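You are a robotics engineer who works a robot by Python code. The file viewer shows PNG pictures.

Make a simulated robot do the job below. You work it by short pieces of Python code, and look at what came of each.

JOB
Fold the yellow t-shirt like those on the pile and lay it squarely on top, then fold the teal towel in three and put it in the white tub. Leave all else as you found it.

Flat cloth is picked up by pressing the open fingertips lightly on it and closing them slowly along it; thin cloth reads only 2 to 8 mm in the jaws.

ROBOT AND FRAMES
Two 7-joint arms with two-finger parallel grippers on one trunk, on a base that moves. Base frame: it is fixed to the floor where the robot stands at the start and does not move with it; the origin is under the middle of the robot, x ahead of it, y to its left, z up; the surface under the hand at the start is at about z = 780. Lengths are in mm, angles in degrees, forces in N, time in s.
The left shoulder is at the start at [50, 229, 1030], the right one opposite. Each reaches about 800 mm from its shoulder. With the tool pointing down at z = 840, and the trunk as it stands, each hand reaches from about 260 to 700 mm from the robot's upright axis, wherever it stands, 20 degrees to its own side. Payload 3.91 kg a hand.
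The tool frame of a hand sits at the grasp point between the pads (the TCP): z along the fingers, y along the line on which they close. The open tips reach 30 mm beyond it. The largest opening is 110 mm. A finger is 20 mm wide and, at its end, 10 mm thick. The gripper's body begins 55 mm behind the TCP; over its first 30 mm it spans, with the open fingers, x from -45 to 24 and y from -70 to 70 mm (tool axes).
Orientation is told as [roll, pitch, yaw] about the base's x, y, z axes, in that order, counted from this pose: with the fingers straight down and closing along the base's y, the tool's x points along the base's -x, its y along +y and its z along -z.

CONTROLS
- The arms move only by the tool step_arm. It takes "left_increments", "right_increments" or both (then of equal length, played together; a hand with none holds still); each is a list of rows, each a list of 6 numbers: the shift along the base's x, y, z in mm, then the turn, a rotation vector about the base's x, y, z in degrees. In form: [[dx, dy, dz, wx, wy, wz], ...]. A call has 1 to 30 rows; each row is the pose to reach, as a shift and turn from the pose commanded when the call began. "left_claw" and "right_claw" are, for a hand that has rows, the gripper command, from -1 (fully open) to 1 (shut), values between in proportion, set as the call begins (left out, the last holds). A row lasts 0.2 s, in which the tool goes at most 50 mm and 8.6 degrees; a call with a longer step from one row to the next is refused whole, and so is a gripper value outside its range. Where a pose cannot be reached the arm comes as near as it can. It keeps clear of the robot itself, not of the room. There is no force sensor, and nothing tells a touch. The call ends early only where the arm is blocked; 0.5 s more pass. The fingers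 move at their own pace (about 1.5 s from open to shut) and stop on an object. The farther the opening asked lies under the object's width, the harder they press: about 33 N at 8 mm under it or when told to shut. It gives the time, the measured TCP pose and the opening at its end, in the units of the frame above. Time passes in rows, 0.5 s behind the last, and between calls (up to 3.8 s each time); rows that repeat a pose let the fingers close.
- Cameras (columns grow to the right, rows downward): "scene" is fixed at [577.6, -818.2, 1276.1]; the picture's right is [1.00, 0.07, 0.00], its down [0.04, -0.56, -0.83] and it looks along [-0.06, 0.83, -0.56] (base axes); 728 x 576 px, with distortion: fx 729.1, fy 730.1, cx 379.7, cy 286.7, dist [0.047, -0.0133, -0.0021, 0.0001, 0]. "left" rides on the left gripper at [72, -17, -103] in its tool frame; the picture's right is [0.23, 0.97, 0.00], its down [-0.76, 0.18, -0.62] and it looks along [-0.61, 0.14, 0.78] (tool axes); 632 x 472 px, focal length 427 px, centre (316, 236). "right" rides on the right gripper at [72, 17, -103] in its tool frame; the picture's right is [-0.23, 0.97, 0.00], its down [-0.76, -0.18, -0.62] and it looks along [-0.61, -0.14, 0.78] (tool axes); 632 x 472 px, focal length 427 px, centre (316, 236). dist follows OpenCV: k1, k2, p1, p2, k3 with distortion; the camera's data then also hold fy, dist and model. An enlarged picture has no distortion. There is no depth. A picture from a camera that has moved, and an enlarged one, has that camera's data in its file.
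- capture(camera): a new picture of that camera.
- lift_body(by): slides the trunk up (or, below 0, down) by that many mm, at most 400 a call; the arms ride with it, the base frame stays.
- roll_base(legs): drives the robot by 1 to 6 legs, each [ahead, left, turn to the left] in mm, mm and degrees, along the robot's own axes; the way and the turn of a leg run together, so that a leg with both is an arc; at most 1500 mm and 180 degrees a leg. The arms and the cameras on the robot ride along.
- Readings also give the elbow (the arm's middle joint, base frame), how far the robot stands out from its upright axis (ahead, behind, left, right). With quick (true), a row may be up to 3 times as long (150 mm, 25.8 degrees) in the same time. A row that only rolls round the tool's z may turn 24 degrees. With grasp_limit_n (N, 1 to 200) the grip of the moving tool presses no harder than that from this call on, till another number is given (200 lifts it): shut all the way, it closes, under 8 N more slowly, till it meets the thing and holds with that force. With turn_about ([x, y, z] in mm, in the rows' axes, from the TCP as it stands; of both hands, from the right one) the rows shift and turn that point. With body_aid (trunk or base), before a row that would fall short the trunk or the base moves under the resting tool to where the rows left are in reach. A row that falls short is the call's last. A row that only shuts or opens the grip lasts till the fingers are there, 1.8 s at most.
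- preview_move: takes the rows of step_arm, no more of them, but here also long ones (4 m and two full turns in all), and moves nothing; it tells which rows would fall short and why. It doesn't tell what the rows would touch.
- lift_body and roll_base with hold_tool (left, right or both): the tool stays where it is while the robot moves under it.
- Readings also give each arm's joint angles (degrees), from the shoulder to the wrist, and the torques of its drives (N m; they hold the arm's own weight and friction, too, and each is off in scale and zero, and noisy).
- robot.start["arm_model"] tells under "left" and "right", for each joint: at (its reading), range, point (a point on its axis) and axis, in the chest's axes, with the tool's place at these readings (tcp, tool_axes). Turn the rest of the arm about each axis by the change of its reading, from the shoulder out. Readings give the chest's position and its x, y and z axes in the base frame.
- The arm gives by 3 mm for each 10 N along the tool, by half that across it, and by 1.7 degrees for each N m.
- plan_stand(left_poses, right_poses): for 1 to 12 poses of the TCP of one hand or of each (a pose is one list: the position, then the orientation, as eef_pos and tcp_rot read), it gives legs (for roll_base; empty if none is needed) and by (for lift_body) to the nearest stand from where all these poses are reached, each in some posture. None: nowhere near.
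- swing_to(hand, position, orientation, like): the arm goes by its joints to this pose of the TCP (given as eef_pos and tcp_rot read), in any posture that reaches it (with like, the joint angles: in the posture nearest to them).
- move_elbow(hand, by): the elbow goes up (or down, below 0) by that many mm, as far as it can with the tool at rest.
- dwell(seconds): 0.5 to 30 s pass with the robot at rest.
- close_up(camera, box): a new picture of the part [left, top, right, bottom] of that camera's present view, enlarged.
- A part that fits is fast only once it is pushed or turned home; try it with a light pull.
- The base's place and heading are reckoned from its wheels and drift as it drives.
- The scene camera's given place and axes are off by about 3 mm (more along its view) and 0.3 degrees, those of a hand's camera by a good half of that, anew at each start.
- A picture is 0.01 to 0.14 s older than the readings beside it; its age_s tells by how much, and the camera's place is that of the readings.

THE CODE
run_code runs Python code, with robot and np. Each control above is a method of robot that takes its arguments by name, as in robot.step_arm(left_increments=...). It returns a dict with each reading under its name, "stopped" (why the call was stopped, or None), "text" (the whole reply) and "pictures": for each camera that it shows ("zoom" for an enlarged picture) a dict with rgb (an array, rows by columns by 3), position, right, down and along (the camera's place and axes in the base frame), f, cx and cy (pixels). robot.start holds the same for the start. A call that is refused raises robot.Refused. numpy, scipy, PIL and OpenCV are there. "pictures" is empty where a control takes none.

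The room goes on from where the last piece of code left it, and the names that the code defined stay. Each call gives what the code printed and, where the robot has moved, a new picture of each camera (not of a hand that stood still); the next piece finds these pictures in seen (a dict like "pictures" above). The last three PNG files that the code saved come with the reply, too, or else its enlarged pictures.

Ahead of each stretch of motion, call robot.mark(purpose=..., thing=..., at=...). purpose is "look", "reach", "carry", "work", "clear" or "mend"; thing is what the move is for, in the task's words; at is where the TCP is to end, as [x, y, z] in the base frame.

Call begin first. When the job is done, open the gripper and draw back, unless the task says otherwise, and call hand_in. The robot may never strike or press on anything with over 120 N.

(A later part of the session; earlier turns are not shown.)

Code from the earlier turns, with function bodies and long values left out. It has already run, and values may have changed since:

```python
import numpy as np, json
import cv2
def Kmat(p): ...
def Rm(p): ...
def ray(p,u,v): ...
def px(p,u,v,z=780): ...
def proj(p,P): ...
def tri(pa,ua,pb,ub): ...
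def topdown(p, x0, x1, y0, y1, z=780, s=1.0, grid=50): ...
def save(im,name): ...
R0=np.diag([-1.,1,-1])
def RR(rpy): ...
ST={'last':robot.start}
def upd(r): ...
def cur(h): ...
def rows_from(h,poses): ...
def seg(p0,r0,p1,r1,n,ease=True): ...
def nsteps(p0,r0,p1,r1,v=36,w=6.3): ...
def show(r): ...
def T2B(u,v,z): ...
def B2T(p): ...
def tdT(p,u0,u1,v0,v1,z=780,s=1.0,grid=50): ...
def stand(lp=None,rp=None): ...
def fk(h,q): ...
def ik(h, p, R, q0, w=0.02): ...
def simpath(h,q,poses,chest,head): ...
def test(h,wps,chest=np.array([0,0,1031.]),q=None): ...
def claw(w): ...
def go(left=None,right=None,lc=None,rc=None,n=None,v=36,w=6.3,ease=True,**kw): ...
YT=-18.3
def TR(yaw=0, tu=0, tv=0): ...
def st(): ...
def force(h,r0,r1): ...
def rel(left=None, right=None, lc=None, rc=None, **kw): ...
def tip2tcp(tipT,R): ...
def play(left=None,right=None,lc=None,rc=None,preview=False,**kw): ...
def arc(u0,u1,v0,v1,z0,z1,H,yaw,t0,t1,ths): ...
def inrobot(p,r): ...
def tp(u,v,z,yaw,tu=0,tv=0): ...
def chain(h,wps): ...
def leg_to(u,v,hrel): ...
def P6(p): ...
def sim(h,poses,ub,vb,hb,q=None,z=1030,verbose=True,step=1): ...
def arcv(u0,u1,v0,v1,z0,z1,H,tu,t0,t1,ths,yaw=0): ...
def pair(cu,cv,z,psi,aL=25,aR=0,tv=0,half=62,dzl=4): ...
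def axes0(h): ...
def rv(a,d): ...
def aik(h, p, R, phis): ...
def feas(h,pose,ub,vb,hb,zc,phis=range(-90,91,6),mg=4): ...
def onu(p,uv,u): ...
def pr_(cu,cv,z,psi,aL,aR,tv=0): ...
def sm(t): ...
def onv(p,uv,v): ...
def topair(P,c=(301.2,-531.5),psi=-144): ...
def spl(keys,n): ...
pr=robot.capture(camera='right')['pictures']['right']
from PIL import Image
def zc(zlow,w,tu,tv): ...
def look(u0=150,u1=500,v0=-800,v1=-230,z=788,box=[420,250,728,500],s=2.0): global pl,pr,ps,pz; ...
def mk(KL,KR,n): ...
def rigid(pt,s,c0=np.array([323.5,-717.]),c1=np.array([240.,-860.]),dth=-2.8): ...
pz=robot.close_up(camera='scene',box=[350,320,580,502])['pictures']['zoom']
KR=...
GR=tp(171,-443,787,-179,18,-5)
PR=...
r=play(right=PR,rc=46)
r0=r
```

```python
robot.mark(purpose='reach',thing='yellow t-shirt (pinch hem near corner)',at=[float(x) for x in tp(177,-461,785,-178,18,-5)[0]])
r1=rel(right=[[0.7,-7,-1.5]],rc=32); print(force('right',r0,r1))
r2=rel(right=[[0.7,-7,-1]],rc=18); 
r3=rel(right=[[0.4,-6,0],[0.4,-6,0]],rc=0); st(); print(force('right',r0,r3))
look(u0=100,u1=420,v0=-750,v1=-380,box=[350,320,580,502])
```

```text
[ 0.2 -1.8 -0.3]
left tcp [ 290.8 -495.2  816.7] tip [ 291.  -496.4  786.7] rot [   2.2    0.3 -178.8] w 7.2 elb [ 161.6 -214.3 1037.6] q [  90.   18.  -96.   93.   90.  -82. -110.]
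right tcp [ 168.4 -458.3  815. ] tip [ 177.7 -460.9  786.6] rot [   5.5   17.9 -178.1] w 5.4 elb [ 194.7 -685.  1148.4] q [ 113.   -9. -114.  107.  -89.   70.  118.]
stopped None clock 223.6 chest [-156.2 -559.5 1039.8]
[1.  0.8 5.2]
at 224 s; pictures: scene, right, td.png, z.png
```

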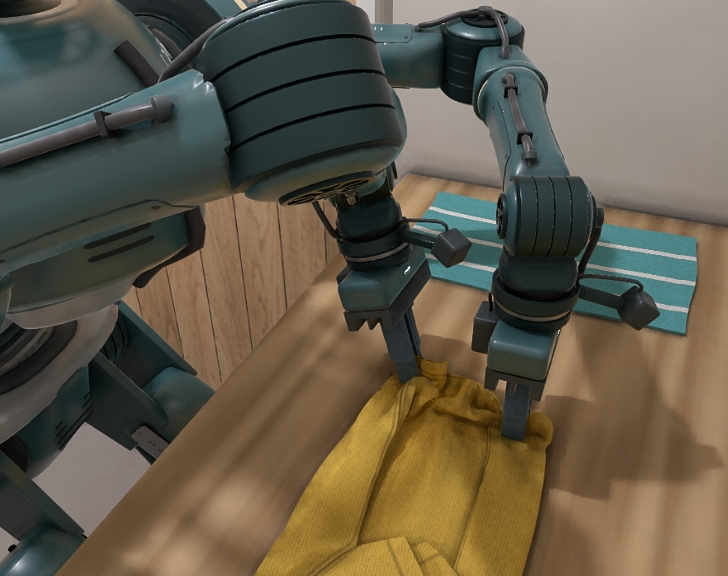

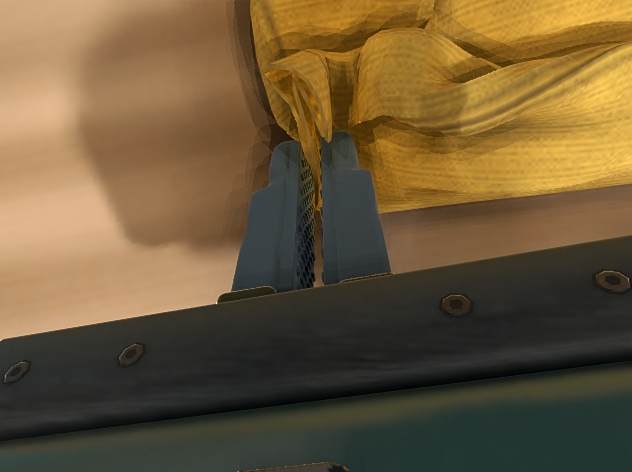

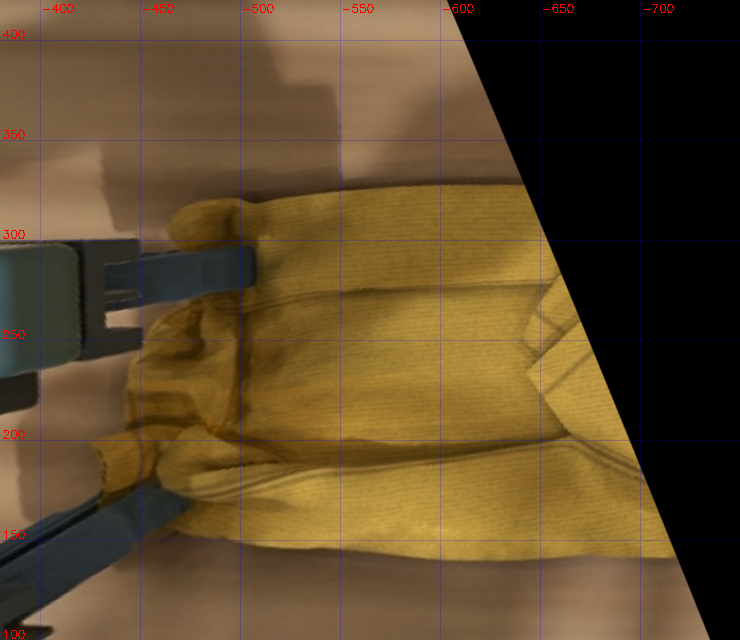

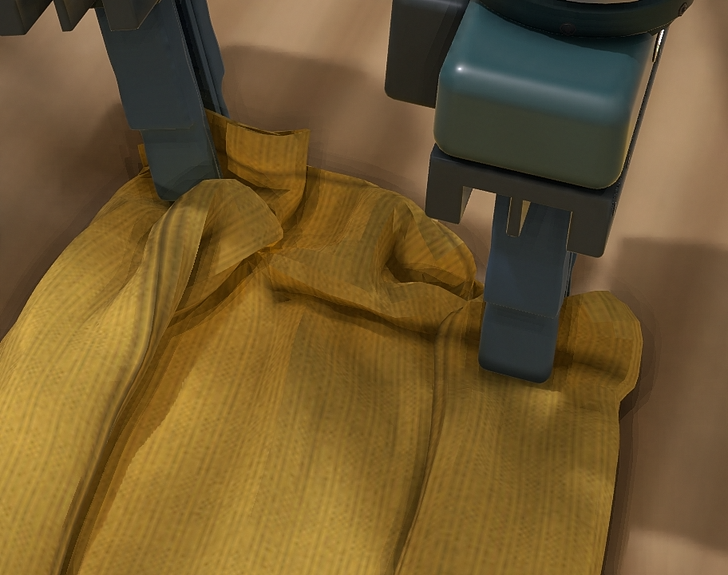

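```python
def xarc(th,tvE=26):
    s=(1-np.cos(np.radians(th)))/2; f=th/180; sn=np.sin(np.radians(th))
    L=tp(291+3*s,-496.5+(-764+496.5)*s,787+(812-787)*s+104*sn,-178.8,-1*f,-2+(tvE+2)*f**1.5)
    R=tp(177.7-1.7*s,-461+(-799+461)*s,787+(810-787)*s+134*sn,-178.3,18,-5.5+(tvE+5.5)*f**1.5)
    return L,R
A=[xarc(t) for t in (20,45,70,90,110,135,160,180)]
print('--- present stand')
qL,_=sim('left',[a[0] for a in A],-156,-560,5.9,z=1039); qR,_=sim('right',[a[1] for a in A],-156,-560,5.9,z=1039)
```

```text
--- present stand
left tcp [ 291.1 -504.1  853.3] q [  94.   16.  -94.   91.   94.  -86. -110.] err 0.0 0.0 elb [ 164. -229. 1057.] wr [ 292. -501. 1043.]
left tcp [ 291.6 -536.5  894.2] q [  98.    9.  -92.   85.   97.  -92. -109.] err 0.0 0.0 elb [ 172. -266. 1080.] wr [ 292. -541. 1084.]
left tcp [ 292.2 -587.   922.8] q [ 101.   -2.  -91.   74.  100.  -97. -108.] err 0.0 0.0 elb [ 175. -327. 1098.] wr [ 293. -603. 1112.]
left tcp [ 292.8 -634.4  933.2] q [ 103.  -13.  -91.   61.  100. -100. -110.] err 0.0 0.0 elb [ 168. -388. 1104.] wr [ 294. -660. 1121.]
left tcp [ 293.3 -681.9  930.9] q [ 102.  -23.  -90.   50.   97. -102. -112.] err 6.8 2.5 elb [ 155. -438. 1096.] wr [ 289. -706. 1118.]
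left tcp [ 293.9 -733.2  910.7] q [  99.  -23.  -90.   55.   94.  -95. -108.] err 34.1 12.5 elb [ 157. -438. 1084.] wr [ 268. -717. 1098.]
left tcp [ 294.4 -766.9  874.7] q [  94.  -23.  -90.   58.   88.  -91. -105.] err 55.3 20.4 elb [ 160. -437. 1058.] wr [ 257. -722. 1063.]
left tcp [ 294.5 -777.2  839. ] q [  88.  -23.  -90.   59.   81.  -91. -104.] err 66.1 24.3 elb [ 160. -437. 1030.] wr [ 252. -724. 1028.]
right tcp [ 168.4 -469.   862. ] q [ 118.   -4. -109.  111.  -85.   73.  115.] err 0.0 0.0 elb [ 187. -713. 1176.] wr [ 110. -455. 1042.]
right tcp [ 168.2 -509.7  913.6] q [ 123.    7. -105.  119.  -81.   75.  112.] err 0.0 0.0 elb [ 180. -775. 1205.] wr [ 109. -505. 1094.]
right tcp [ 167.9 -573.3  949. ] q [ 127.   24. -102.  130.  -79.   75.  108.] err 0.0 0.0 elb [ 162. -864. 1212.] wr [ 109. -580. 1130.]
right tcp [ 167.6 -632.9  960.9] q [ 129.   40. -102.  139.  -79.   75.  100.] err 0.0 0.0 elb [ 131. -946. 1193.] wr [ 109. -651. 1141.]
right tcp [ 167.3 -692.7  956.5] q [ 130.   58. -105.  144.  -79.   76.   89.] err 2.1 0.8 elb [   82. -1021.  1151.] wr [ 113. -722. 1136.]
right tcp [ 167.1 -757.1  928.9] q [ 138.   80. -121.  144.  -80.   74.   67.] err 10.5 3.9 elb [    2. -1078.  1084.] wr [ 131. -808. 1110.]
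right tcp [ 167.  -799.3  881.7] q [ 141.  103. -133.  144.  -88.   75.   49.] err 7.6 2.8 elb [  -74. -1089.   988.] wr [ 125. -873. 1052.]
right tcp [ 167.  -811.9  835.5] q [ 137.  115. -139.  144.  -97.   71.   39.] err 0.0 0.0 elb [ -123. -1075.   943.] wr [ 110. -894.  997.]
at 224 s; pictures: none, as the robot has not moved
```

```python
import itertools
def ev(poses,ub,vb,hb,z=1039,q0=None):
    out={}
    for i,h in enumerate(('left','right')):
        q,o=sim(h,[p[i] for p in poses],ub,vb,hb,z=z,verbose=False,q=None if q0 is None else q0[h])
        el=np.array([B2T(x[3][3]) for x in o]); Q=np.array([x[0] for x in o])
        out[h]=dict(err=max(x[1] for x in o),j2=Q[:,1].min(),j2x=Q[:,1].max(),j4=(Q[:,3].min(),Q[:,3].max()),ev=(el[:,1].min(),el[:,1].max()),q=q,j7=(Q[:,6].min(),Q[:,6].max()))
    return out
def show(tag,o):
    print(tag,' | '.join('%s err %.0f j2 %.0f..%.0f j4 %.0f..%.0f j7 %.0f..%.0f elbv %.0f..%.0f'%(h[0],d['err'],d['j2'],d['j2x'],*d['j4'],*d['j7'],*d['ev']) for h,d in o.items()))
P=[xarc(t) for t in (80,110,140,180)]+[(tp(294,-820,815,-179,-1,26),tp(176,-845,812,-178,18,26)),(tp(294,-650,790,-178,-2,-10),tp(173,-650,792,-178,18,-10))]
for ub,vb,hb in [(-180,-635,-24),(-180,-600,-24),(-185,-620,-30),(-190,-600,-35),(-190,-640,-35),(-200,-640,-20),(-170,-620,-17),(-200,-660,-28)]:
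    show((ub,vb,hb),ev(P,ub,vb,hb))
```

```text
(-180, -635, -24) l err 0 j2 -9..52 j4 44..110 j7 -103..-92 elbv -632..-318 | r err 0 j2 -14..45 j4 98..120 j7 44..91 elbv -1148..-895
(-180, -600, -24) l err 0 j2 -23..45 j4 19..106 j7 -115..-91 elbv -651..-315 | r err 0 j2 -8..50 j4 103..120 j7 36..90 elbv -1122..-895
(-185, -620, -30) l err 0 j2 -2..58 j4 49..113 j7 -100..-89 elbv -627..-316 | r err 0 j2 -17..38 j4 95..113 j7 36..85 elbv -1124..-892
(-190, -600, -35) l err 0 j2 2..63 j4 49..115 j7 -98..-87 elbv -625..-315 | r err 0 j2 -18..33 j4 93..107 j7 29..80 elbv -1096..-886
(-190, -640, -35) l err 0 j2 12..70 j4 64..118 j7 -95..-86 elbv -621..-318 | r err 0 j2 -23..28 j4 87..107 j7 37..77 elbv -1125..-893
(-200, -640, -20) l err 0 j2 -20..46 j4 25..102 j7 -116..-98 elbv -655..-326 | r err 0 j2 -12..48 j4 96..119 j7 46..90 elbv -1151..-894
(-170, -620, -17) l err 7 j2 -23..38 j4 30..104 j7 -111..-94 elbv -630..-322 | r err 0 j2 -5..59 j4 107..128 j7 45..98 elbv -1150..-896
(-200, -660, -28) l err 0 j2 4..62 j4 56..112 j7 -101..-93 elbv -627..-324 | r err 0 j2 -23..34 j4 87..112 j7 45..84 elbv -1150..-891
at 224 s; pictures: none, as the robot has not moved
```

```python
for tvE in (26,18):
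    P=[xarc(t,tvE) for t in (80,110,140,180)]+[(tp(294,-820,815,-179,-1,tvE-6),tp(176,-835,812,-178,18,tvE-6)),(tp(294,-650,790,-178,-2,-10),tp(173,-650,792,-178,18,-10))]
    for ub,vb,hb in [(-195,-590,-37),(-195,-570,-37),(-200,-580,-42),(-200,-555,-42),(-190,-580,-32)]:
        show((tvE,ub,vb,hb),ev(P,ub,vb,hb))
# transfer end poses
E=[pr_(241,-860,960,-178,0,-20),pr_(246,-960,920,-178,2,-20),pr_(250,-1040,860,-178,4,-21),pr_(252,-1082,816,-178,4,-21)]
for p in E[-1]: print(B2T(p[0]),(RR([0,0,-YT])*p[1]).as_euler('xyz',degrees=True))
show('end',ev(E,-208,-675,-58))
show('mid',ev([pr_(235,-668,792,-178,0,-20),pr_(237,-720,890,-178,0,-20),pr_(240,-800,930,-178,0,-20),pr_(242,-860,930,-178,0,-20)],-195,-590,-37))
```

```text
(26, -195, -590, -37) l err 0 j2 9..64 j4 57..114 j7 -95..-86 elbv -601..-315 | r err 0 j2 -19..27 j4 91..104 j7 33..77 elbv -1073..-880
(26, -195, -570, -37) l err 0 j2 4..60 j4 48..112 j7 -98..-86 elbv -604..-314 | r err 0 j2 -15..29 j4 94..104 j7 29..76 elbv -1058..-878
(26, -200, -580, -42) l err 0 j2 16..70 j4 61..116 j7 -93..-85 elbv -599..-314 | r err 0 j2 -22..20 j4 88..98 j7 27..72 elbv -1049..-870
(26, -200, -555, -42) l err 0 j2 9..65 j4 51..114 j7 -96..-85 elbv -601..-313 | r err 0 j2 -18..22 j4 90..97 j7 22..70 elbv -1030..-867
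(26, -190, -580, -32) l err 0 j2 -3..54 j4 43..109 j7 -101..-88 elbv -608..-314 | r err 0 j2 -12..36 j4 97..110 j7 35..81 elbv -1080..-886
(18, -195, -590, -37) l err 0 j2 16..64 j4 67..114 j7 -92..-86 elbv -568..-315 | r err 0 j2 -19..24 j4 90..104 j7 41..77 elbv -1062..-875
(18, -195, -570, -37) l err 0 j2 11..60 j4 60..112 j7 -94..-86 elbv -569..-314 | r err 0 j2 -15..26 j4 93..104 j7 37..76 elbv -1049..-872
(18, -200, -580, -42) l err 0 j2 22..70 j4 70..116 j7 -90..-85 elbv -567..-314 | r err 0 j2 -22..17 j4 87..98 j7 35..72 elbv -1040..-863
(18, -200, -555, -42) l err 0 j2 17..65 j4 62..114 j7 -92..-85 elbv -568..-313 | r err 0 j2 -18..20 j4 89..98 j7 30..70 elbv -1022..-859
(18, -190, -580, -32) l err 0 j2 5..54 j4 56..109 j7 -96..-88 elbv -572..-314 | r err 0 j2 -12..32 j4 96..110 j7 44..81 elbv -1070..-881
[  314.6 -1079.8   846.5] [   0.   -4. -178.]
[  180.8 -1084.5   846.8] [   0.   21. -178.]
end l err 0 j2 24..65 j4 46..102 j7 -98..-81 elbv -787..-571 | r err 0 j2 -14..-2 j4 60..78 j7 2..34 elbv -1085..-1019
mid l err 0 j2 16..54 j4 63..109 j7 -93..-86 elbv -564..-367 | r err 0 j2 -10..21 j4 102..104 j7 41..77 elbv -1040..-916
at 224 s; pictures: none, as the robot has not moved
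```

```python
A=[xarc(t,24) for t in (5,13,23,34,45,56,66,74,80)]
PL=[a[0] for a in A]; PR=[a[1] for a in A]
t=robot.preview_move(left_increments=rows_from('left',PL),right_increments=rows_from('right',PR))['text']; print(t)
if t.startswith('every row'):
    robot.mark(purpose='work',thing='yellow t-shirt (fold hem up to the collar)',at=[float(x) for x in xarc(180,24)[1][0]])
    r=play(left=PL,right=PR); st()
```

```text
every row is in reach
left tcp [ 292.1 -610.6  928.2] tip [ 291.6 -607.4  898.4] rot [  -6.1   -0.7 -178.6] w 7.1 elb [ 174.5 -355.8 1096. ] q [ 102.   -7.  -90.   68.  100.  -98. -109.]
right tcp [ 165.9 -602.5  952.3] tip [ 175.1 -601.1  923.8] rot [  -2.2   18.  -178.6] w 4.1 elb [ 150.2 -900.4 1207.1] q [ 129.   30. -103.  134.  -79.   76.  105.]
stopped None clock 226.0 chest [-155.5 -561.4 1039.5]
at 226 s; pictures: scene, right, left
```

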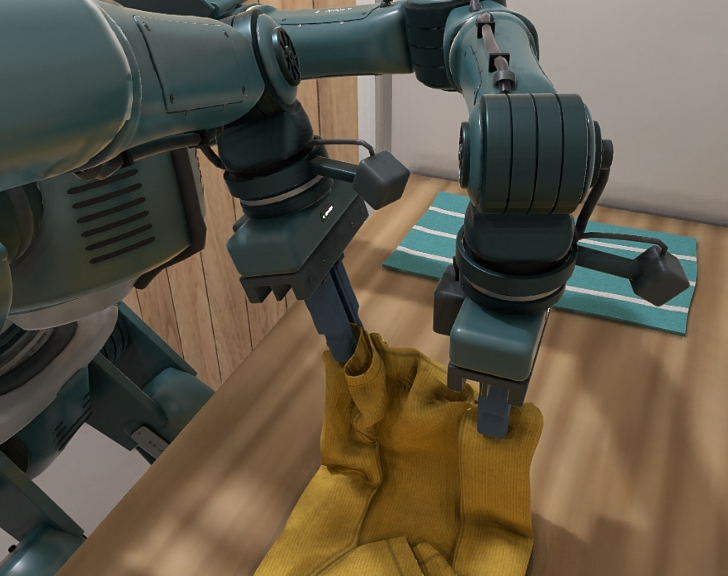

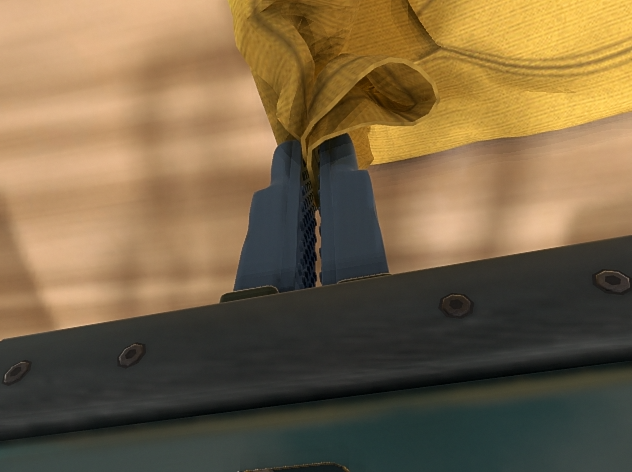

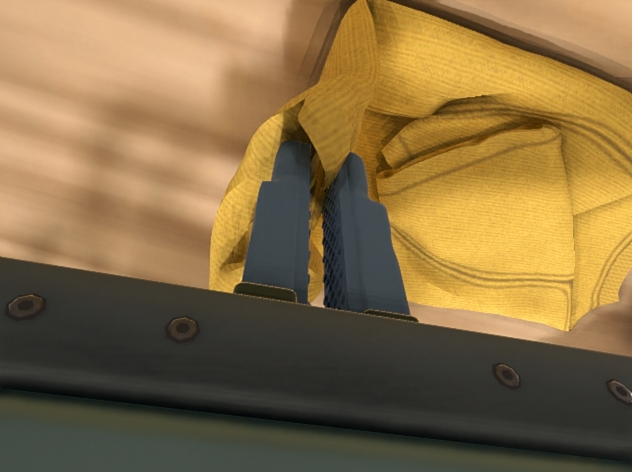

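```python
lg=leg_to(-195,-580,-35); print(lg)
r=upd(robot.roll_base(legs=[lg],hold_tool='both')); st(); print(r['robot x, y, heading'][2]-YT)
A=[xarc(t,24) for t in (87,97,108,119,130,141,152,162,171,177,180)]
PL=[a[0] for a in A]; PR=[a[1] for a in A]
print(robot.preview_move(left_increments=rows_from('left',PL),right_increments=rows_from('right',PR))['text'])
```

```text
[-30.39541203212848, -30.616557696600438, -40.9]
left tcp [ 293.2 -615.6  928.2] tip [ 292.7 -612.5  898.4] rot [  -5.8   -0.9 -179.6] w 7.1 elb [ 276.6 -334.6 1084.4] q [ 104.   55.  -93.  110.  102. -101.  -89.]
right tcp [ 168.  -607.4  953.4] tip [ 177.1 -605.9  924.9] rot [  -2.6   17.8 -179.3] w 4.1 elb [ -17.5 -883.5 1178.1] q [118. -12. -93.  95. -79.  71.  71.]
stopped None clock 232.4 chest [-190.8 -581.3 1039.8]
-35.599999999999994
every row is in reach
at 233 s; pictures: scene, right, left
```

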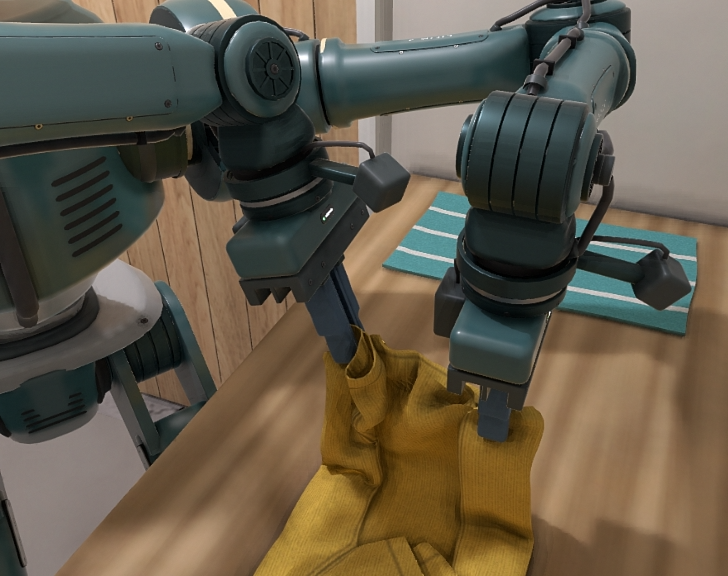

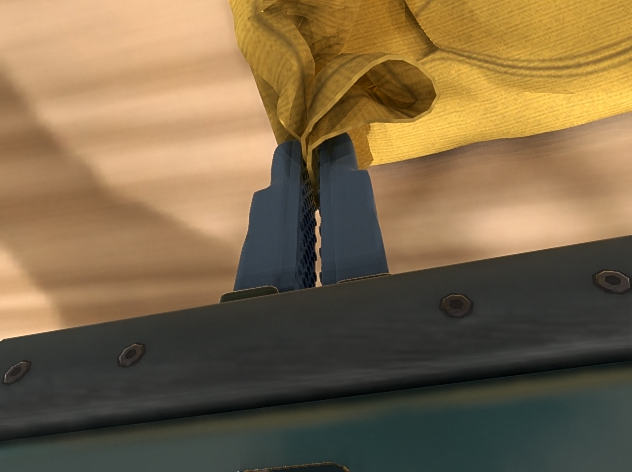

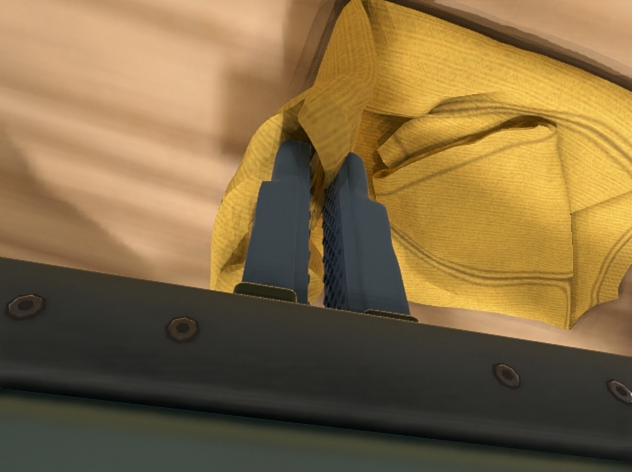

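```python
pl=robot.capture(camera='left')['pictures']['left']; pr=robot.capture(camera='right')['pictures']['right']; ps=robot.capture(camera='scene')['pictures']['scene']
print('shoulder corner now',B2T(px(pl,569,329,z=787)),' expected (153,-838)')
def dots(p,name,box=None):
    im=np.ascontiguousarray(p['rgb']).copy()
    for h in ('left','right'):
        P,R=cur(h); M=R.as_matrix()@R0; w=ST['last'][h+'_grip_width']
        for sy in (-1,1):
            for sx in (-1,1):
                for t in (0,10):
                    X=P+30*M[:,2]+sy*(w/2+t)*M[:,1]+sx*10*M[:,0]
                    uv=proj(p,X[None])[0]; cv2.circle(im,(int(round(uv[0])),int(round(uv[1]))),2,(255,0,0),-1)
    save(im,name)
pz=robot.close_up(camera='scene',box=[300,290,560,496])['pictures']['zoom']; dots(pz,'z.png')
save(tdT(pl,110,380,-900,-560,z=790,s=2.5,grid=25),'a.png')
```

```text
shoulder corner now [ 144.7 -846.3  787. ]  expected (153,-838)
at 233 s; pictures: z.png, a.png
```

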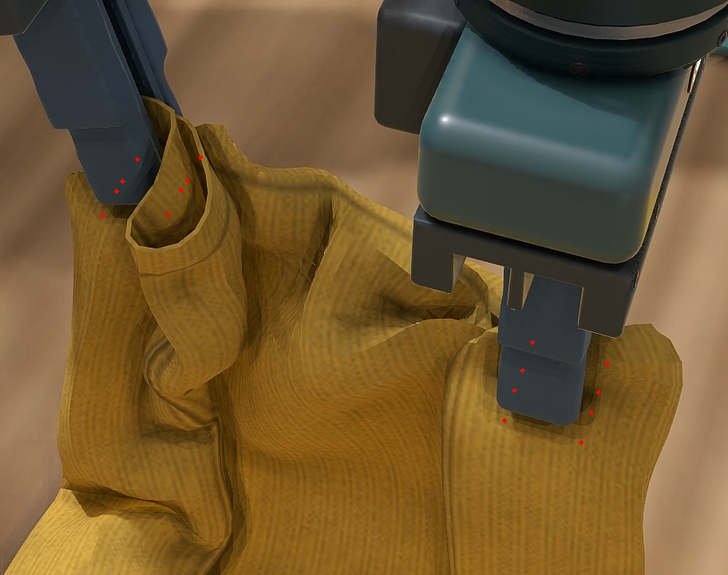

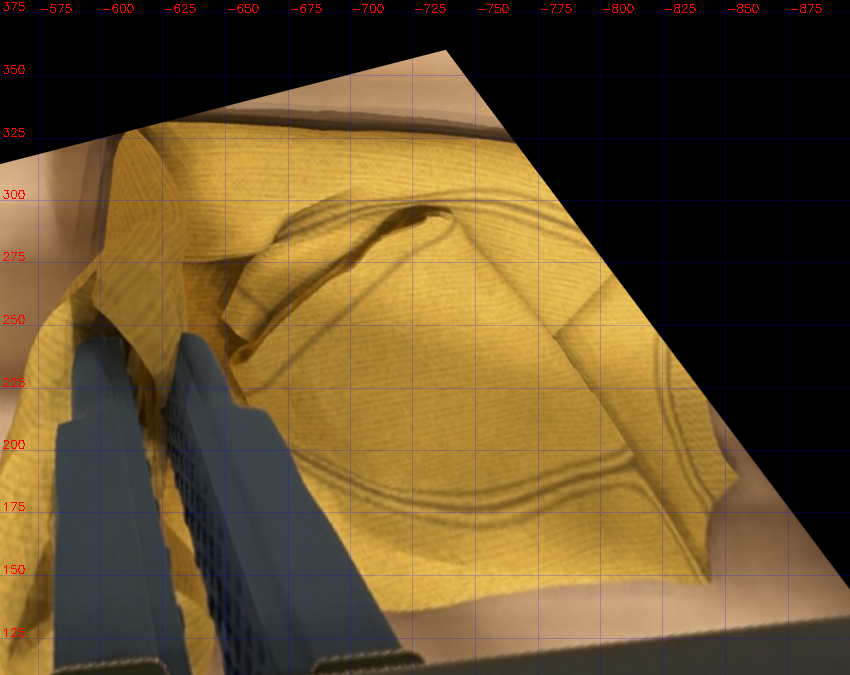

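```python
r=play(left=PL,right=PR); st()
def look2(u0=110,u1=380,v0=-920,v1=-580,z=800,s=2.5):
    global ps,pl,pr
    ps=robot.capture(camera='scene')['pictures']['scene']
    pl=robot.capture(camera='left')['pictures']['left']
    pr=robot.capture(camera='right')['pictures']['right']
    save(tdT(pl,u0,u1,v0,v1,z=z,s=s,grid=25),'tl.png'); save(tdT(pr,u0,u1,v0,v1,z=z,s=s,grid=25),'tr.png')
look2()
```

```text
left tcp [ 293.3 -776.1  837.2] tip [ 292.9 -764.   809.8] rot [ -24.    -0.4 -178.7] w 7.4 elb [ 261.2 -555.3 1053.4] q [  93.   14. -101.   66.   97. -106.  -91.]
right tcp [ 165.2 -811.5  836.6] tip [ 174.1 -799.5  810.6] rot [-24.2  18.2 177.9] w 4.1 elb [ -128.7 -1067.1  1044. ] q [ 92.  28. -99. 105. -83.  53.  36.]
stopped None clock 235.3 chest [-190.9 -581.4 1039.6]
at 235 s; pictures: scene, right, left, tl.png, tr.png
```

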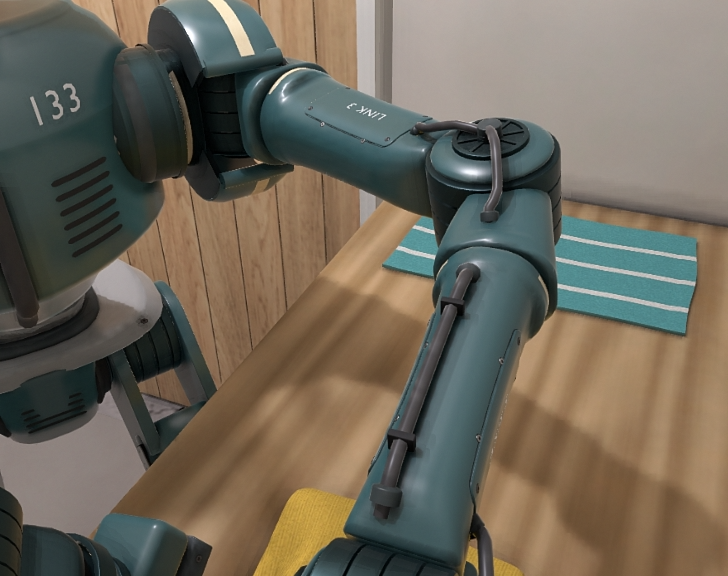

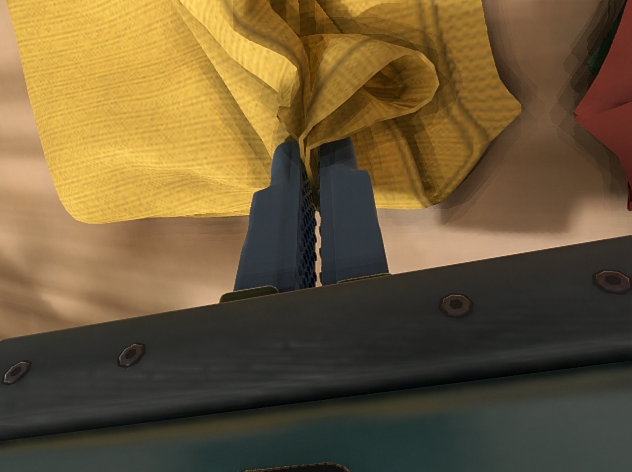

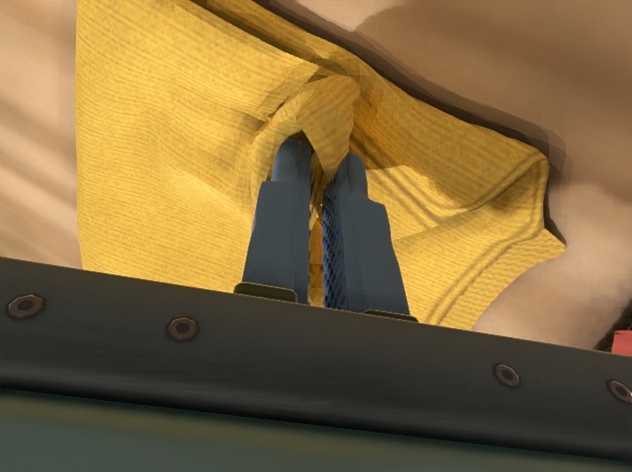

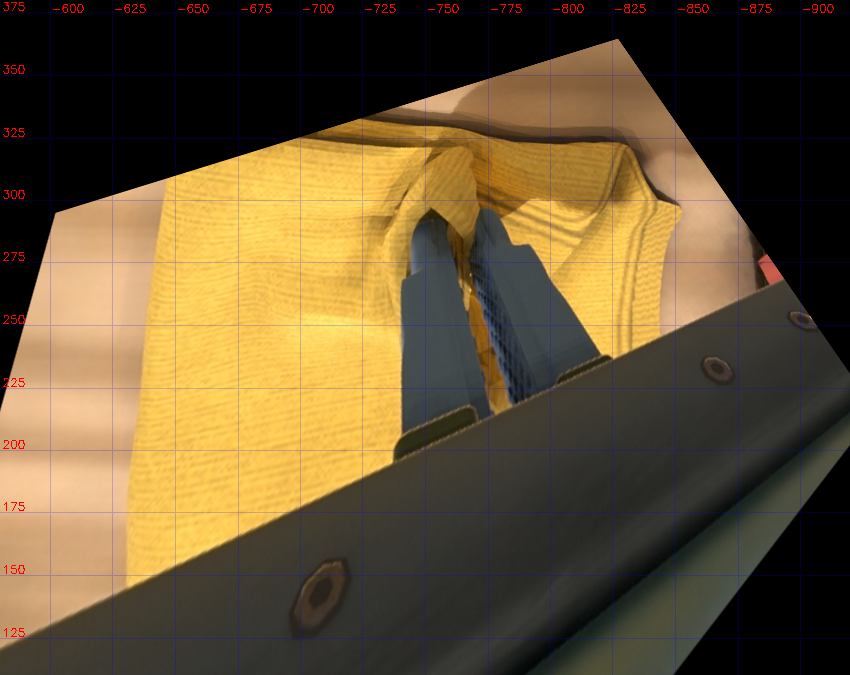

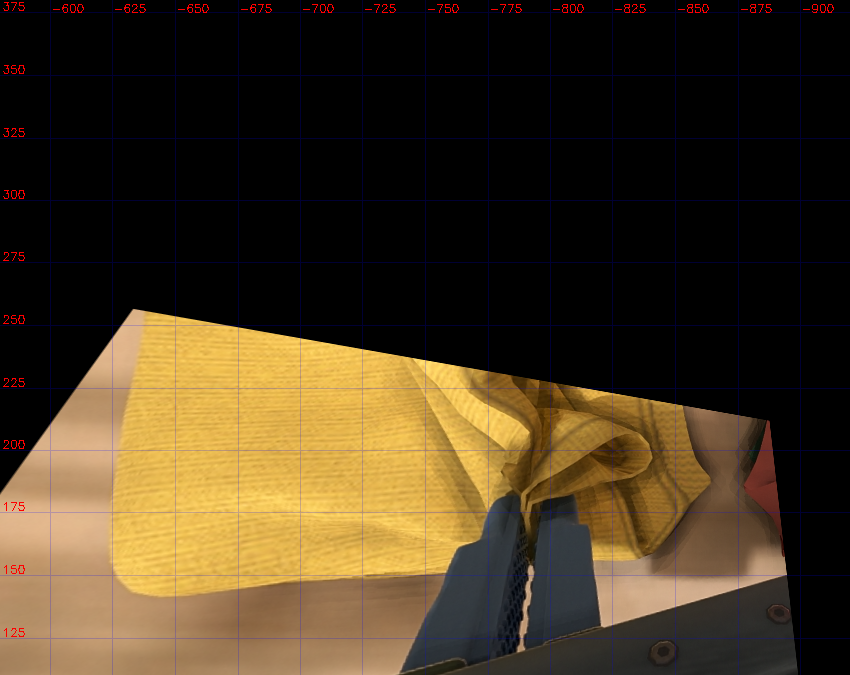

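```python
for z in (790,800):
    print('z',z)
    print(' left cam fold',[np.round(B2T(px(pl,*uv,z=z))[:2]).tolist() for uv in [(76,5),(76,100),(77,180),(82,265)]])
    print(' right cam fold',[np.round(B2T(px(pr,*uv,z=z))[:2]).tolist() for uv in [(10,3),(25,80),(42,160),(62,205),(82,222)]])
    print(' scene fold',[np.round(B2T(px(ps,*uv,z=z))[:2]).tolist() for uv in [(290,495),(302,488),(350,499),(485,555),(520,570)]])
print('collar far tip',B2T(px(pl,566,247,z=783)),'far shoulder',B2T(px(pl,546,155,z=788)))
print('collar near tip',B2T(px(pr,521,108,z=783)),'near shoulder',B2T(px(pr,437,205,z=788)),'pile near tip',B2T(px(pr,574,116,z=805)))
```

```text
z 790
 left cam fold [[302.0, -635.0], [257.0, -629.0], [205.0, -623.0], [133.0, -619.0]]
 right cam fold [[257.0, -624.0], [221.0, -614.0], [176.0, -603.0], [148.0, -607.0], [138.0, -622.0]]
 scene fold [[132.0, -643.0], [138.0, -632.0], [180.0, -628.0], [298.0, -637.0], [326.0, -639.0]]
z 800
 left cam fold [[307.0, -646.0], [264.0, -641.0], [216.0, -635.0], [149.0, -631.0]]
 right cam fold [[254.0, -640.0], [220.0, -631.0], [178.0, -621.0], [152.0, -625.0], [142.0, -638.0]]
 scene fold [[137.0, -650.0], [143.0, -640.0], [184.0, -635.0], [299.0, -644.0], [326.0, -647.0]]
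collar far tip [ 288.7 -858.4  783. ] far shoulder [ 318.6 -833.   788. ]
collar near tip [ 185.9 -863.3  783. ] near shoulder [ 153.6 -836.7  788. ] pile near tip [ 185.5 -877.4  805. ]
at 235 s; pictures: none, as the robot has not moved
```

```python
PL=[tp(293.5,-764+d,z,-178.7,-0.5,24) for d,z in ((2,811),(5,811),(8,810),(9,809))]
PR=[tp(175+0.5*i,-799.5-d,z,-178.3,18,24-2*i) for i,(d,z) in enumerate(((6,813),(15,814),(23,812),(27,808)))]
sim('right',PR[-1:],-191,-581.4,-35.6,z=1039.6)
robot.mark(purpose='work',thing='yellow t-shirt (square the cross fold)',at=[float(x) for x in PR[-1][0]])
r=play(left=PL,right=PR); st(); look2(z=797)
```

```text
right tcp [ 167.4 -835.6  835.1] q [  94.   29. -101.  104.  -86.   55.   37.] err 0.0 0.0 elb [ -131. -1067.  1056.] wr [ 110. -893. 1007.]
left tcp [ 293.5 -768.6  837. ] tip [ 293.2 -756.5  809.6] rot [ -23.9    0.  -178.6] w 7.4 elb [ 267.2 -546.7 1053.5] q [  94.   16. -101.   70.   97. -105.  -90.]
right tcp [ 168.6 -833.3  835.3] tip [ 177.6 -824.1  808.2] rot [-18.3  18.  178.8] w 4.4 elb [ -129.1 -1067.9  1056.4] q [  95.   28. -101.  104.  -85.   55.   37.]
stopped None clock 236.6 chest [-190.8 -581.4 1039.9]
at 237 s; pictures: scene, right, left, tl.png, tr.png
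```

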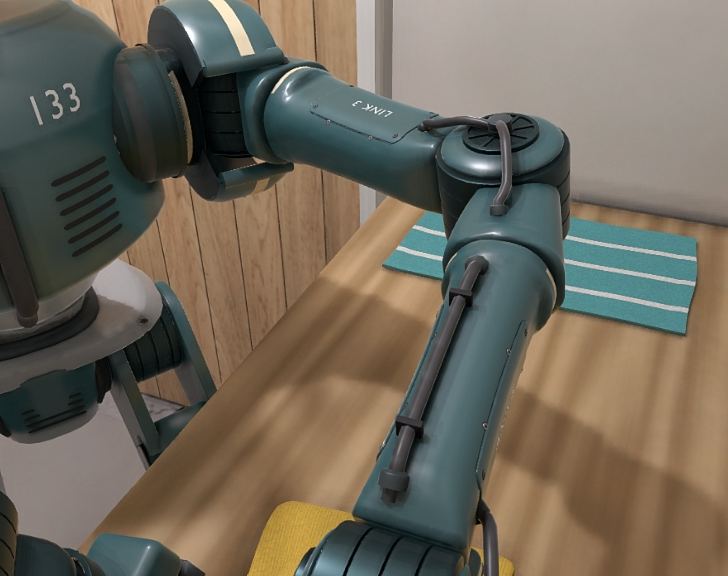

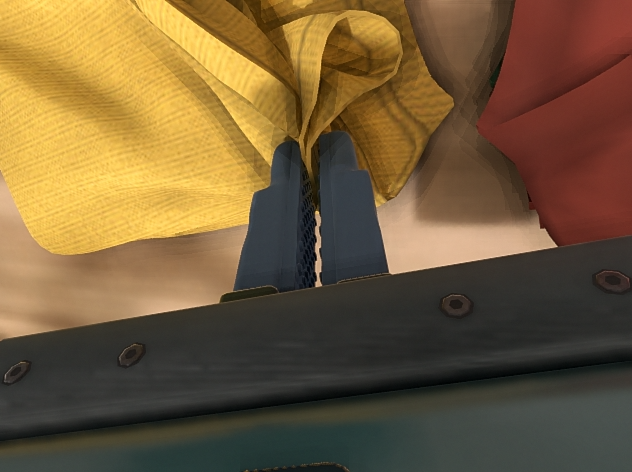

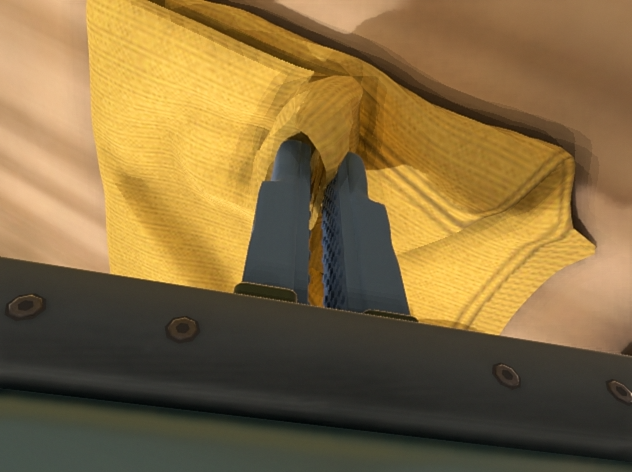

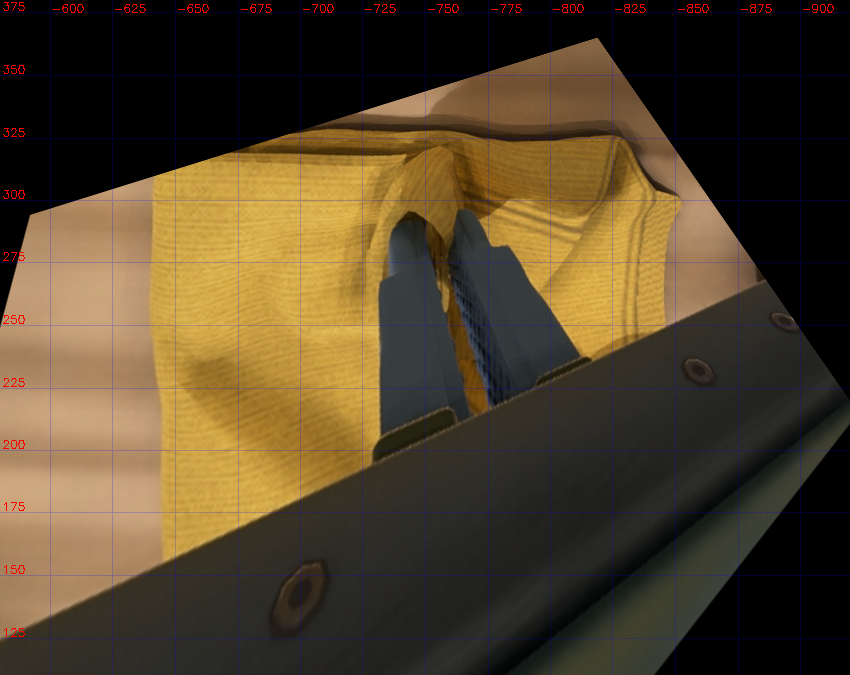

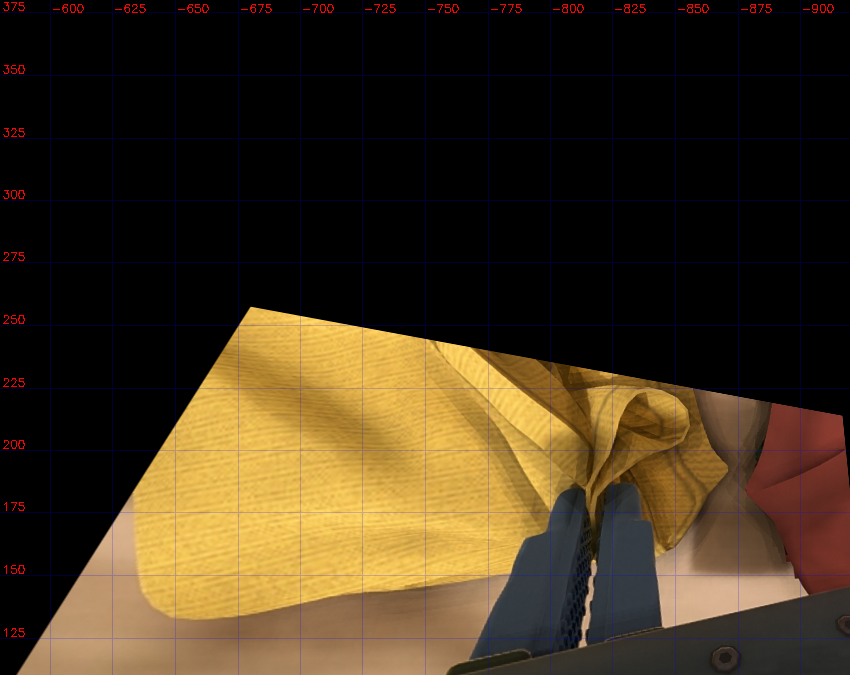

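```python
PL=[tp(293.2,v,z,-178.6,0,tv) for v,z,tv in ((-758,811,23),(-764,812,19),(-776,813,14),(-790,813.5,10),(-803,817,8),(-810,833,7),(-808,855,6),(-802,872,5),(-798,878,4))]
PR=[tp(177.6,v,z,-178.3,18,tv) for v,z,tv in ((-825,810,18),(-829,812,18),(-836,816,16),(-842,824,13),(-843,838,10),(-836,855,8),(-822,870,6),(-806,880,5),(-798,882,4))]
t=robot.preview_move(left_increments=rows_from('left',PL),right_increments=rows_from('right',PR))['text']; print(t)
if t.startswith('every row'):
    robot.mark(purpose='clear',thing='yellow t-shirt (let go of the hem)',at=[float(x) for x in PR[-1][0]])
    r=play(left=PL,right=PR,lc=28,rc=28); st(); look2(z=803)
```

```text
every row is in reach
left tcp [ 293.1 -798.6  907. ] tip [ 293.  -796.4  877.1] rot [  -4.1    0.  -178.9] w 27.9 elb [ 279.6 -512.5 1082.8] q [ 99.  23. -93.  78.  98. -96. -88.]
right tcp [ 165.8 -799.5  909.1] tip [ 175.3 -797.6  880.7] rot [  -3.2   18.5 -178.9] w 28.3 elb [  -96.6 -1032.5  1132.2] q [ 109.   19. -100.  108.  -87.   67.   52.]
stopped None clock 238.9 chest [-190.8 -581.5 1039.3]
at 239 s; pictures: scene, right, left, tl.png, tr.png
```

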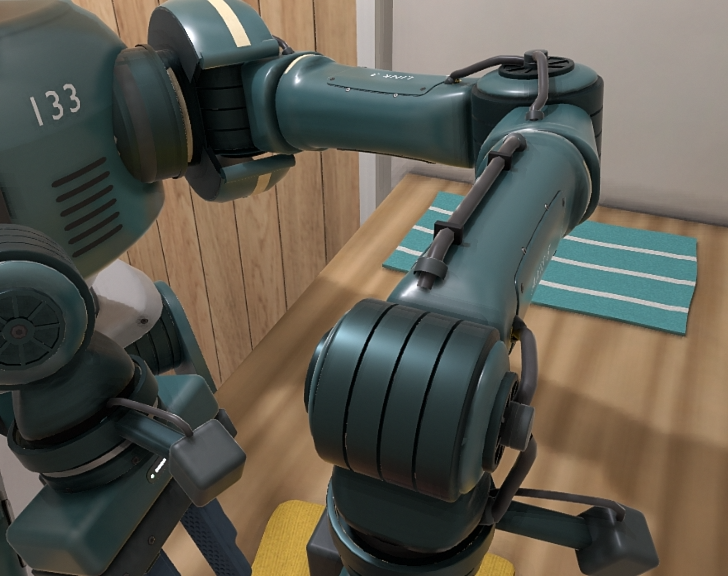

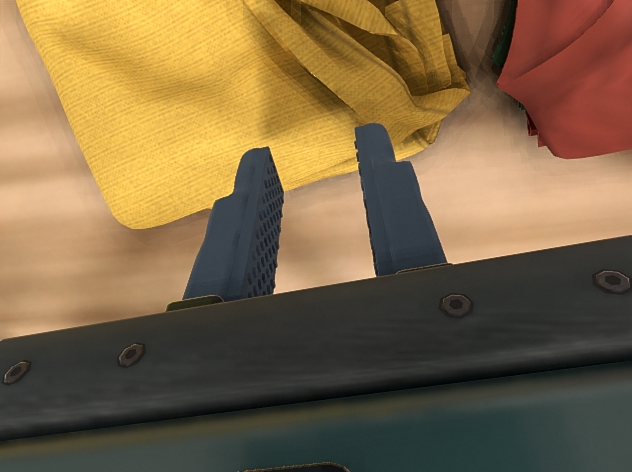

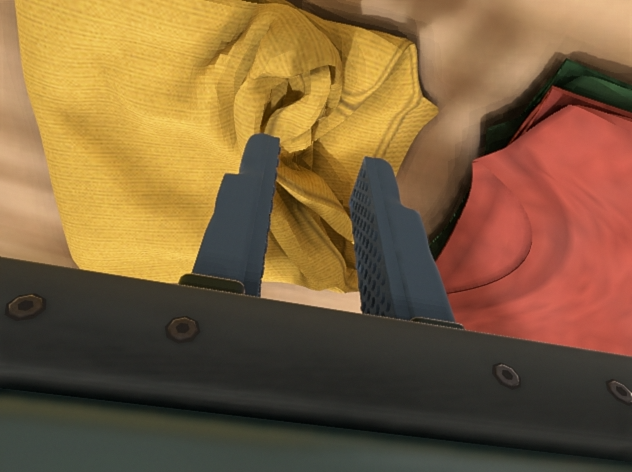

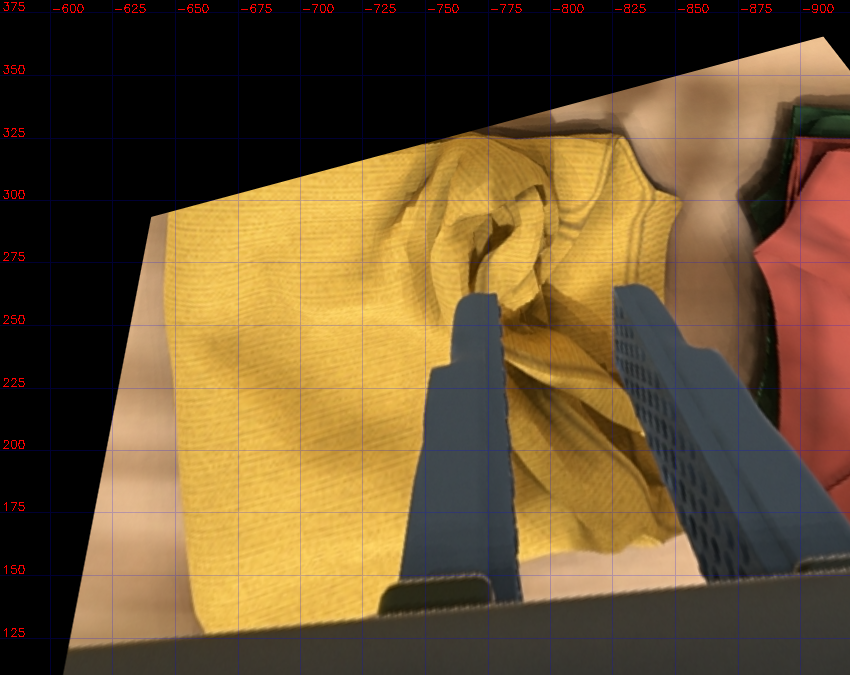

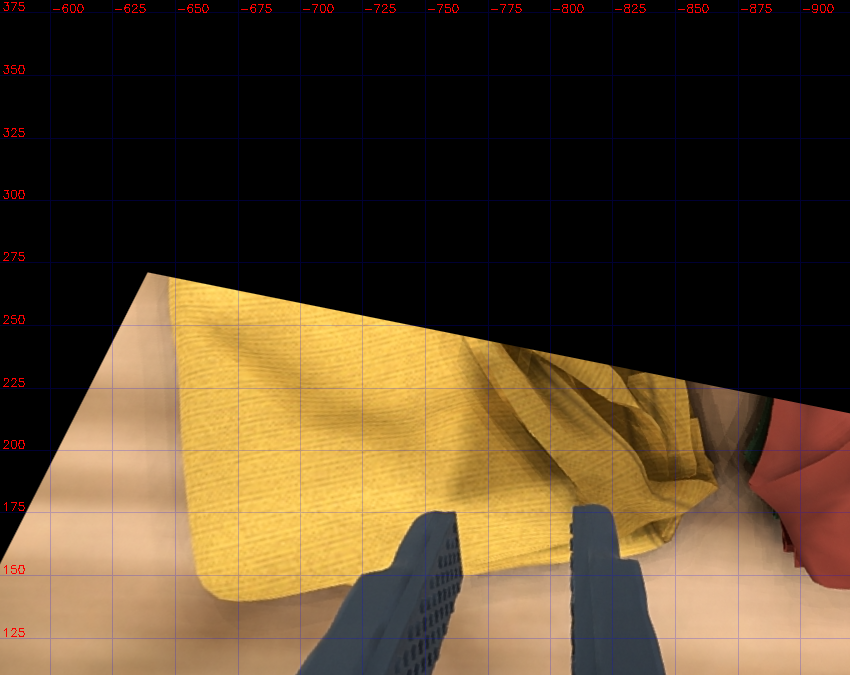

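```python
z1=robot.close_up(camera='left',box=[170,0,450,209])['pictures']['zoom']; Image.fromarray(z1['rgb']).save('a.png')
z2=robot.close_up(camera='left',box=[220,120,460,299])['pictures']['zoom']; Image.fromarray(z2['rgb']).save('b.png')
z3=robot.close_up(camera='right',box=[230,0,480,187])['pictures']['zoom']; Image.fromarray(z3['rgb']).save('c.png')
print(B2T(pl['position']),B2T(pr['position']))
```

```text
[ 365.9 -787.6 1014. ] [ 202.9 -822.6 1029.8]
at 239 s; pictures: a.png, b.png, c.png
```

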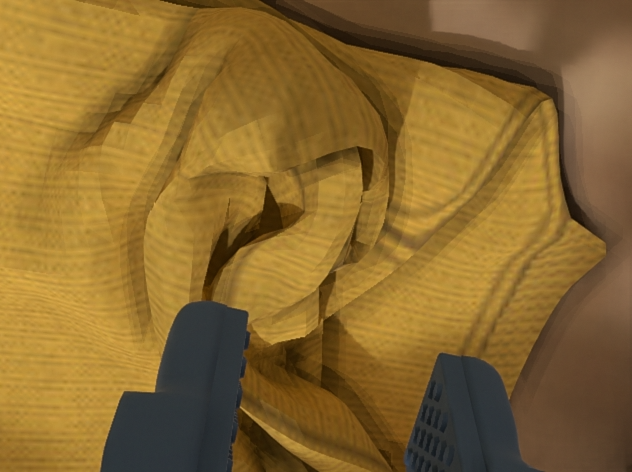

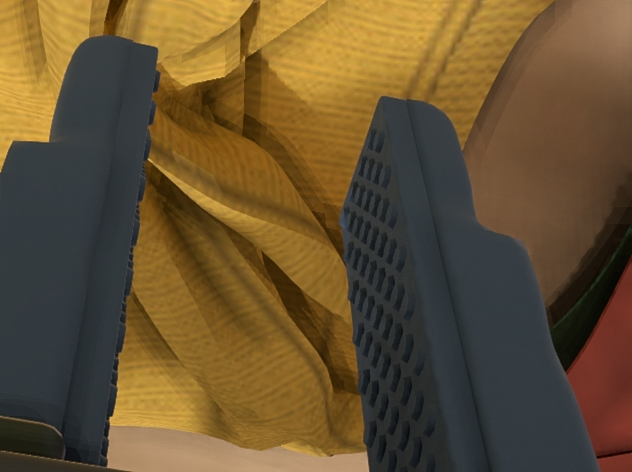

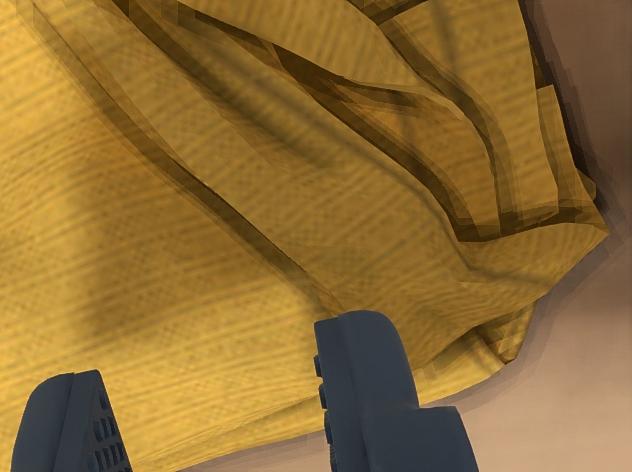

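```python
KL=[(0,293,-796.4,877,-178.9,0,4),(5,293.5,-690,858,-178,0,-5),(8,293.5,-657,836,-178,0,-9),(9,293.5,-655,830,-178,0,-10)]
KR=[(0,175.3,-797.6,880.7,-178.9,18.5,3),(2,178,-800,882,-168,18,5),(8,235,-795,880,-126,12,14),(14,284,-775,872,-90,6,18)]
PL=[tp(*k) for k in spl(KL,9)]; PR=[tp(*k) for k in spl(KR,14)]
PL=PL+seg(*PL[-1],*tp(293.5,-655,790,-178,0,-10),5)
ST1=[tp(291,-738,803,-90,5,20),tp(291,-835,800,-90,5,20)]
sim('left',PL[::4]+[tp(293.5,-670,795,-178,0,-18)],-191,-581.4,-35.6,z=1039.6); sim('right',PR[::4]+PR[-1:]+ST1,-191,-581.4,-35.6,z=1039.6)
PL2=PL+seg(*PL[-1],*tp(293.5,-670,795,-178,0,-18),3)+[tp(293.5,-670,795,-178,0,-18)]*8
PR2=PR+[PR[-1]]*3+seg(*PR[-1],*ST1[0],4)+seg(*ST1[0],*ST1[1],4)
print(robot.preview_move(left_increments=rows_from('left',PL2),right_increments=rows_from('right',PR2))['text'])
```

```text
left tcp [ 293.2 -770.9  904.8] q [ 99.  29. -92.  86.  97. -94. -86.] err 0.0 0.0 elb [ 286. -477. 1081.] wr [ 293. -777. 1095.]
left tcp [ 293.5 -687.4  887.9] q [ 97.  49. -92. 106.  95. -87. -85.] err 0.0 0.0 elb [ 288. -371. 1064.] wr [ 294. -671. 1077.]
left tcp [ 293.5 -649.8  859.5] q [ 93.  60. -92. 114.  91. -80. -88.] err 0.0 0.0 elb [ 274. -317. 1048.] wr [ 294. -617. 1047.]
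left tcp [ 293.5 -649.8  825.5] q [ 89.  59. -94. 114.  88. -76. -88.] err 0.0 0.0 elb [ 275. -318. 1036.] wr [ 294. -617. 1013.]
left tcp [ 293.5 -660.7  823.5] q [ 87.  62. -93. 115.  87. -67. -89.] err 0.0 0.0 elb [ 269. -304. 1030.] wr [ 294. -602. 1004.]
right tcp [ 166.7 -801.2  910. ] q [ 108.   19. -100.  107.  -87.   67.   47.] err 0.0 0.0 elb [  -99. -1029.  1131.] wr [ 107. -814. 1090.]
right tcp [ 193.5 -803.5  909.9] q [104.  17. -97.  98. -81.  68.  12.] err 0.0 0.0 elb [  -87. -1027.  1109.] wr [ 143. -835. 1090.]
right tcp [ 238.  -800.9  907.7] q [ 98.  10. -92.  81. -76.  73. -27.] err 0.0 0.0 elb [  -56. -1004.  1083.] wr [ 202. -849. 1088.]
right tcp [ 272.8 -788.6  902.2] q [ 95.   1. -90.  64. -73.  78. -58.] err 0.0 0.0 elb [ -25. -967. 1067.] wr [ 250. -846. 1082.]
right tcp [ 280.9 -784.3  900.4] q [ 94.  -1. -89.  60. -73.  80. -65.] err 0.0 0.0 elb [ -17. -955. 1064.] wr [ 261. -843. 1080.]
right tcp [ 288.4 -748.2  831.1] q [ 87.  -6. -92.  56. -75.  74. -66.] err 0.0 0.0 elb [  -4. -931. 1025.] wr [ 272. -813. 1009.]
right tcp [ 288.4 -845.2  828.1] q [ 87.   1. -91.  51. -73.  78. -78.] err 0.0 0.0 elb [ -23. -965. 1021.] wr [ 272. -910. 1006.]
every row is in reach
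at 239 s; pictures: scene
```

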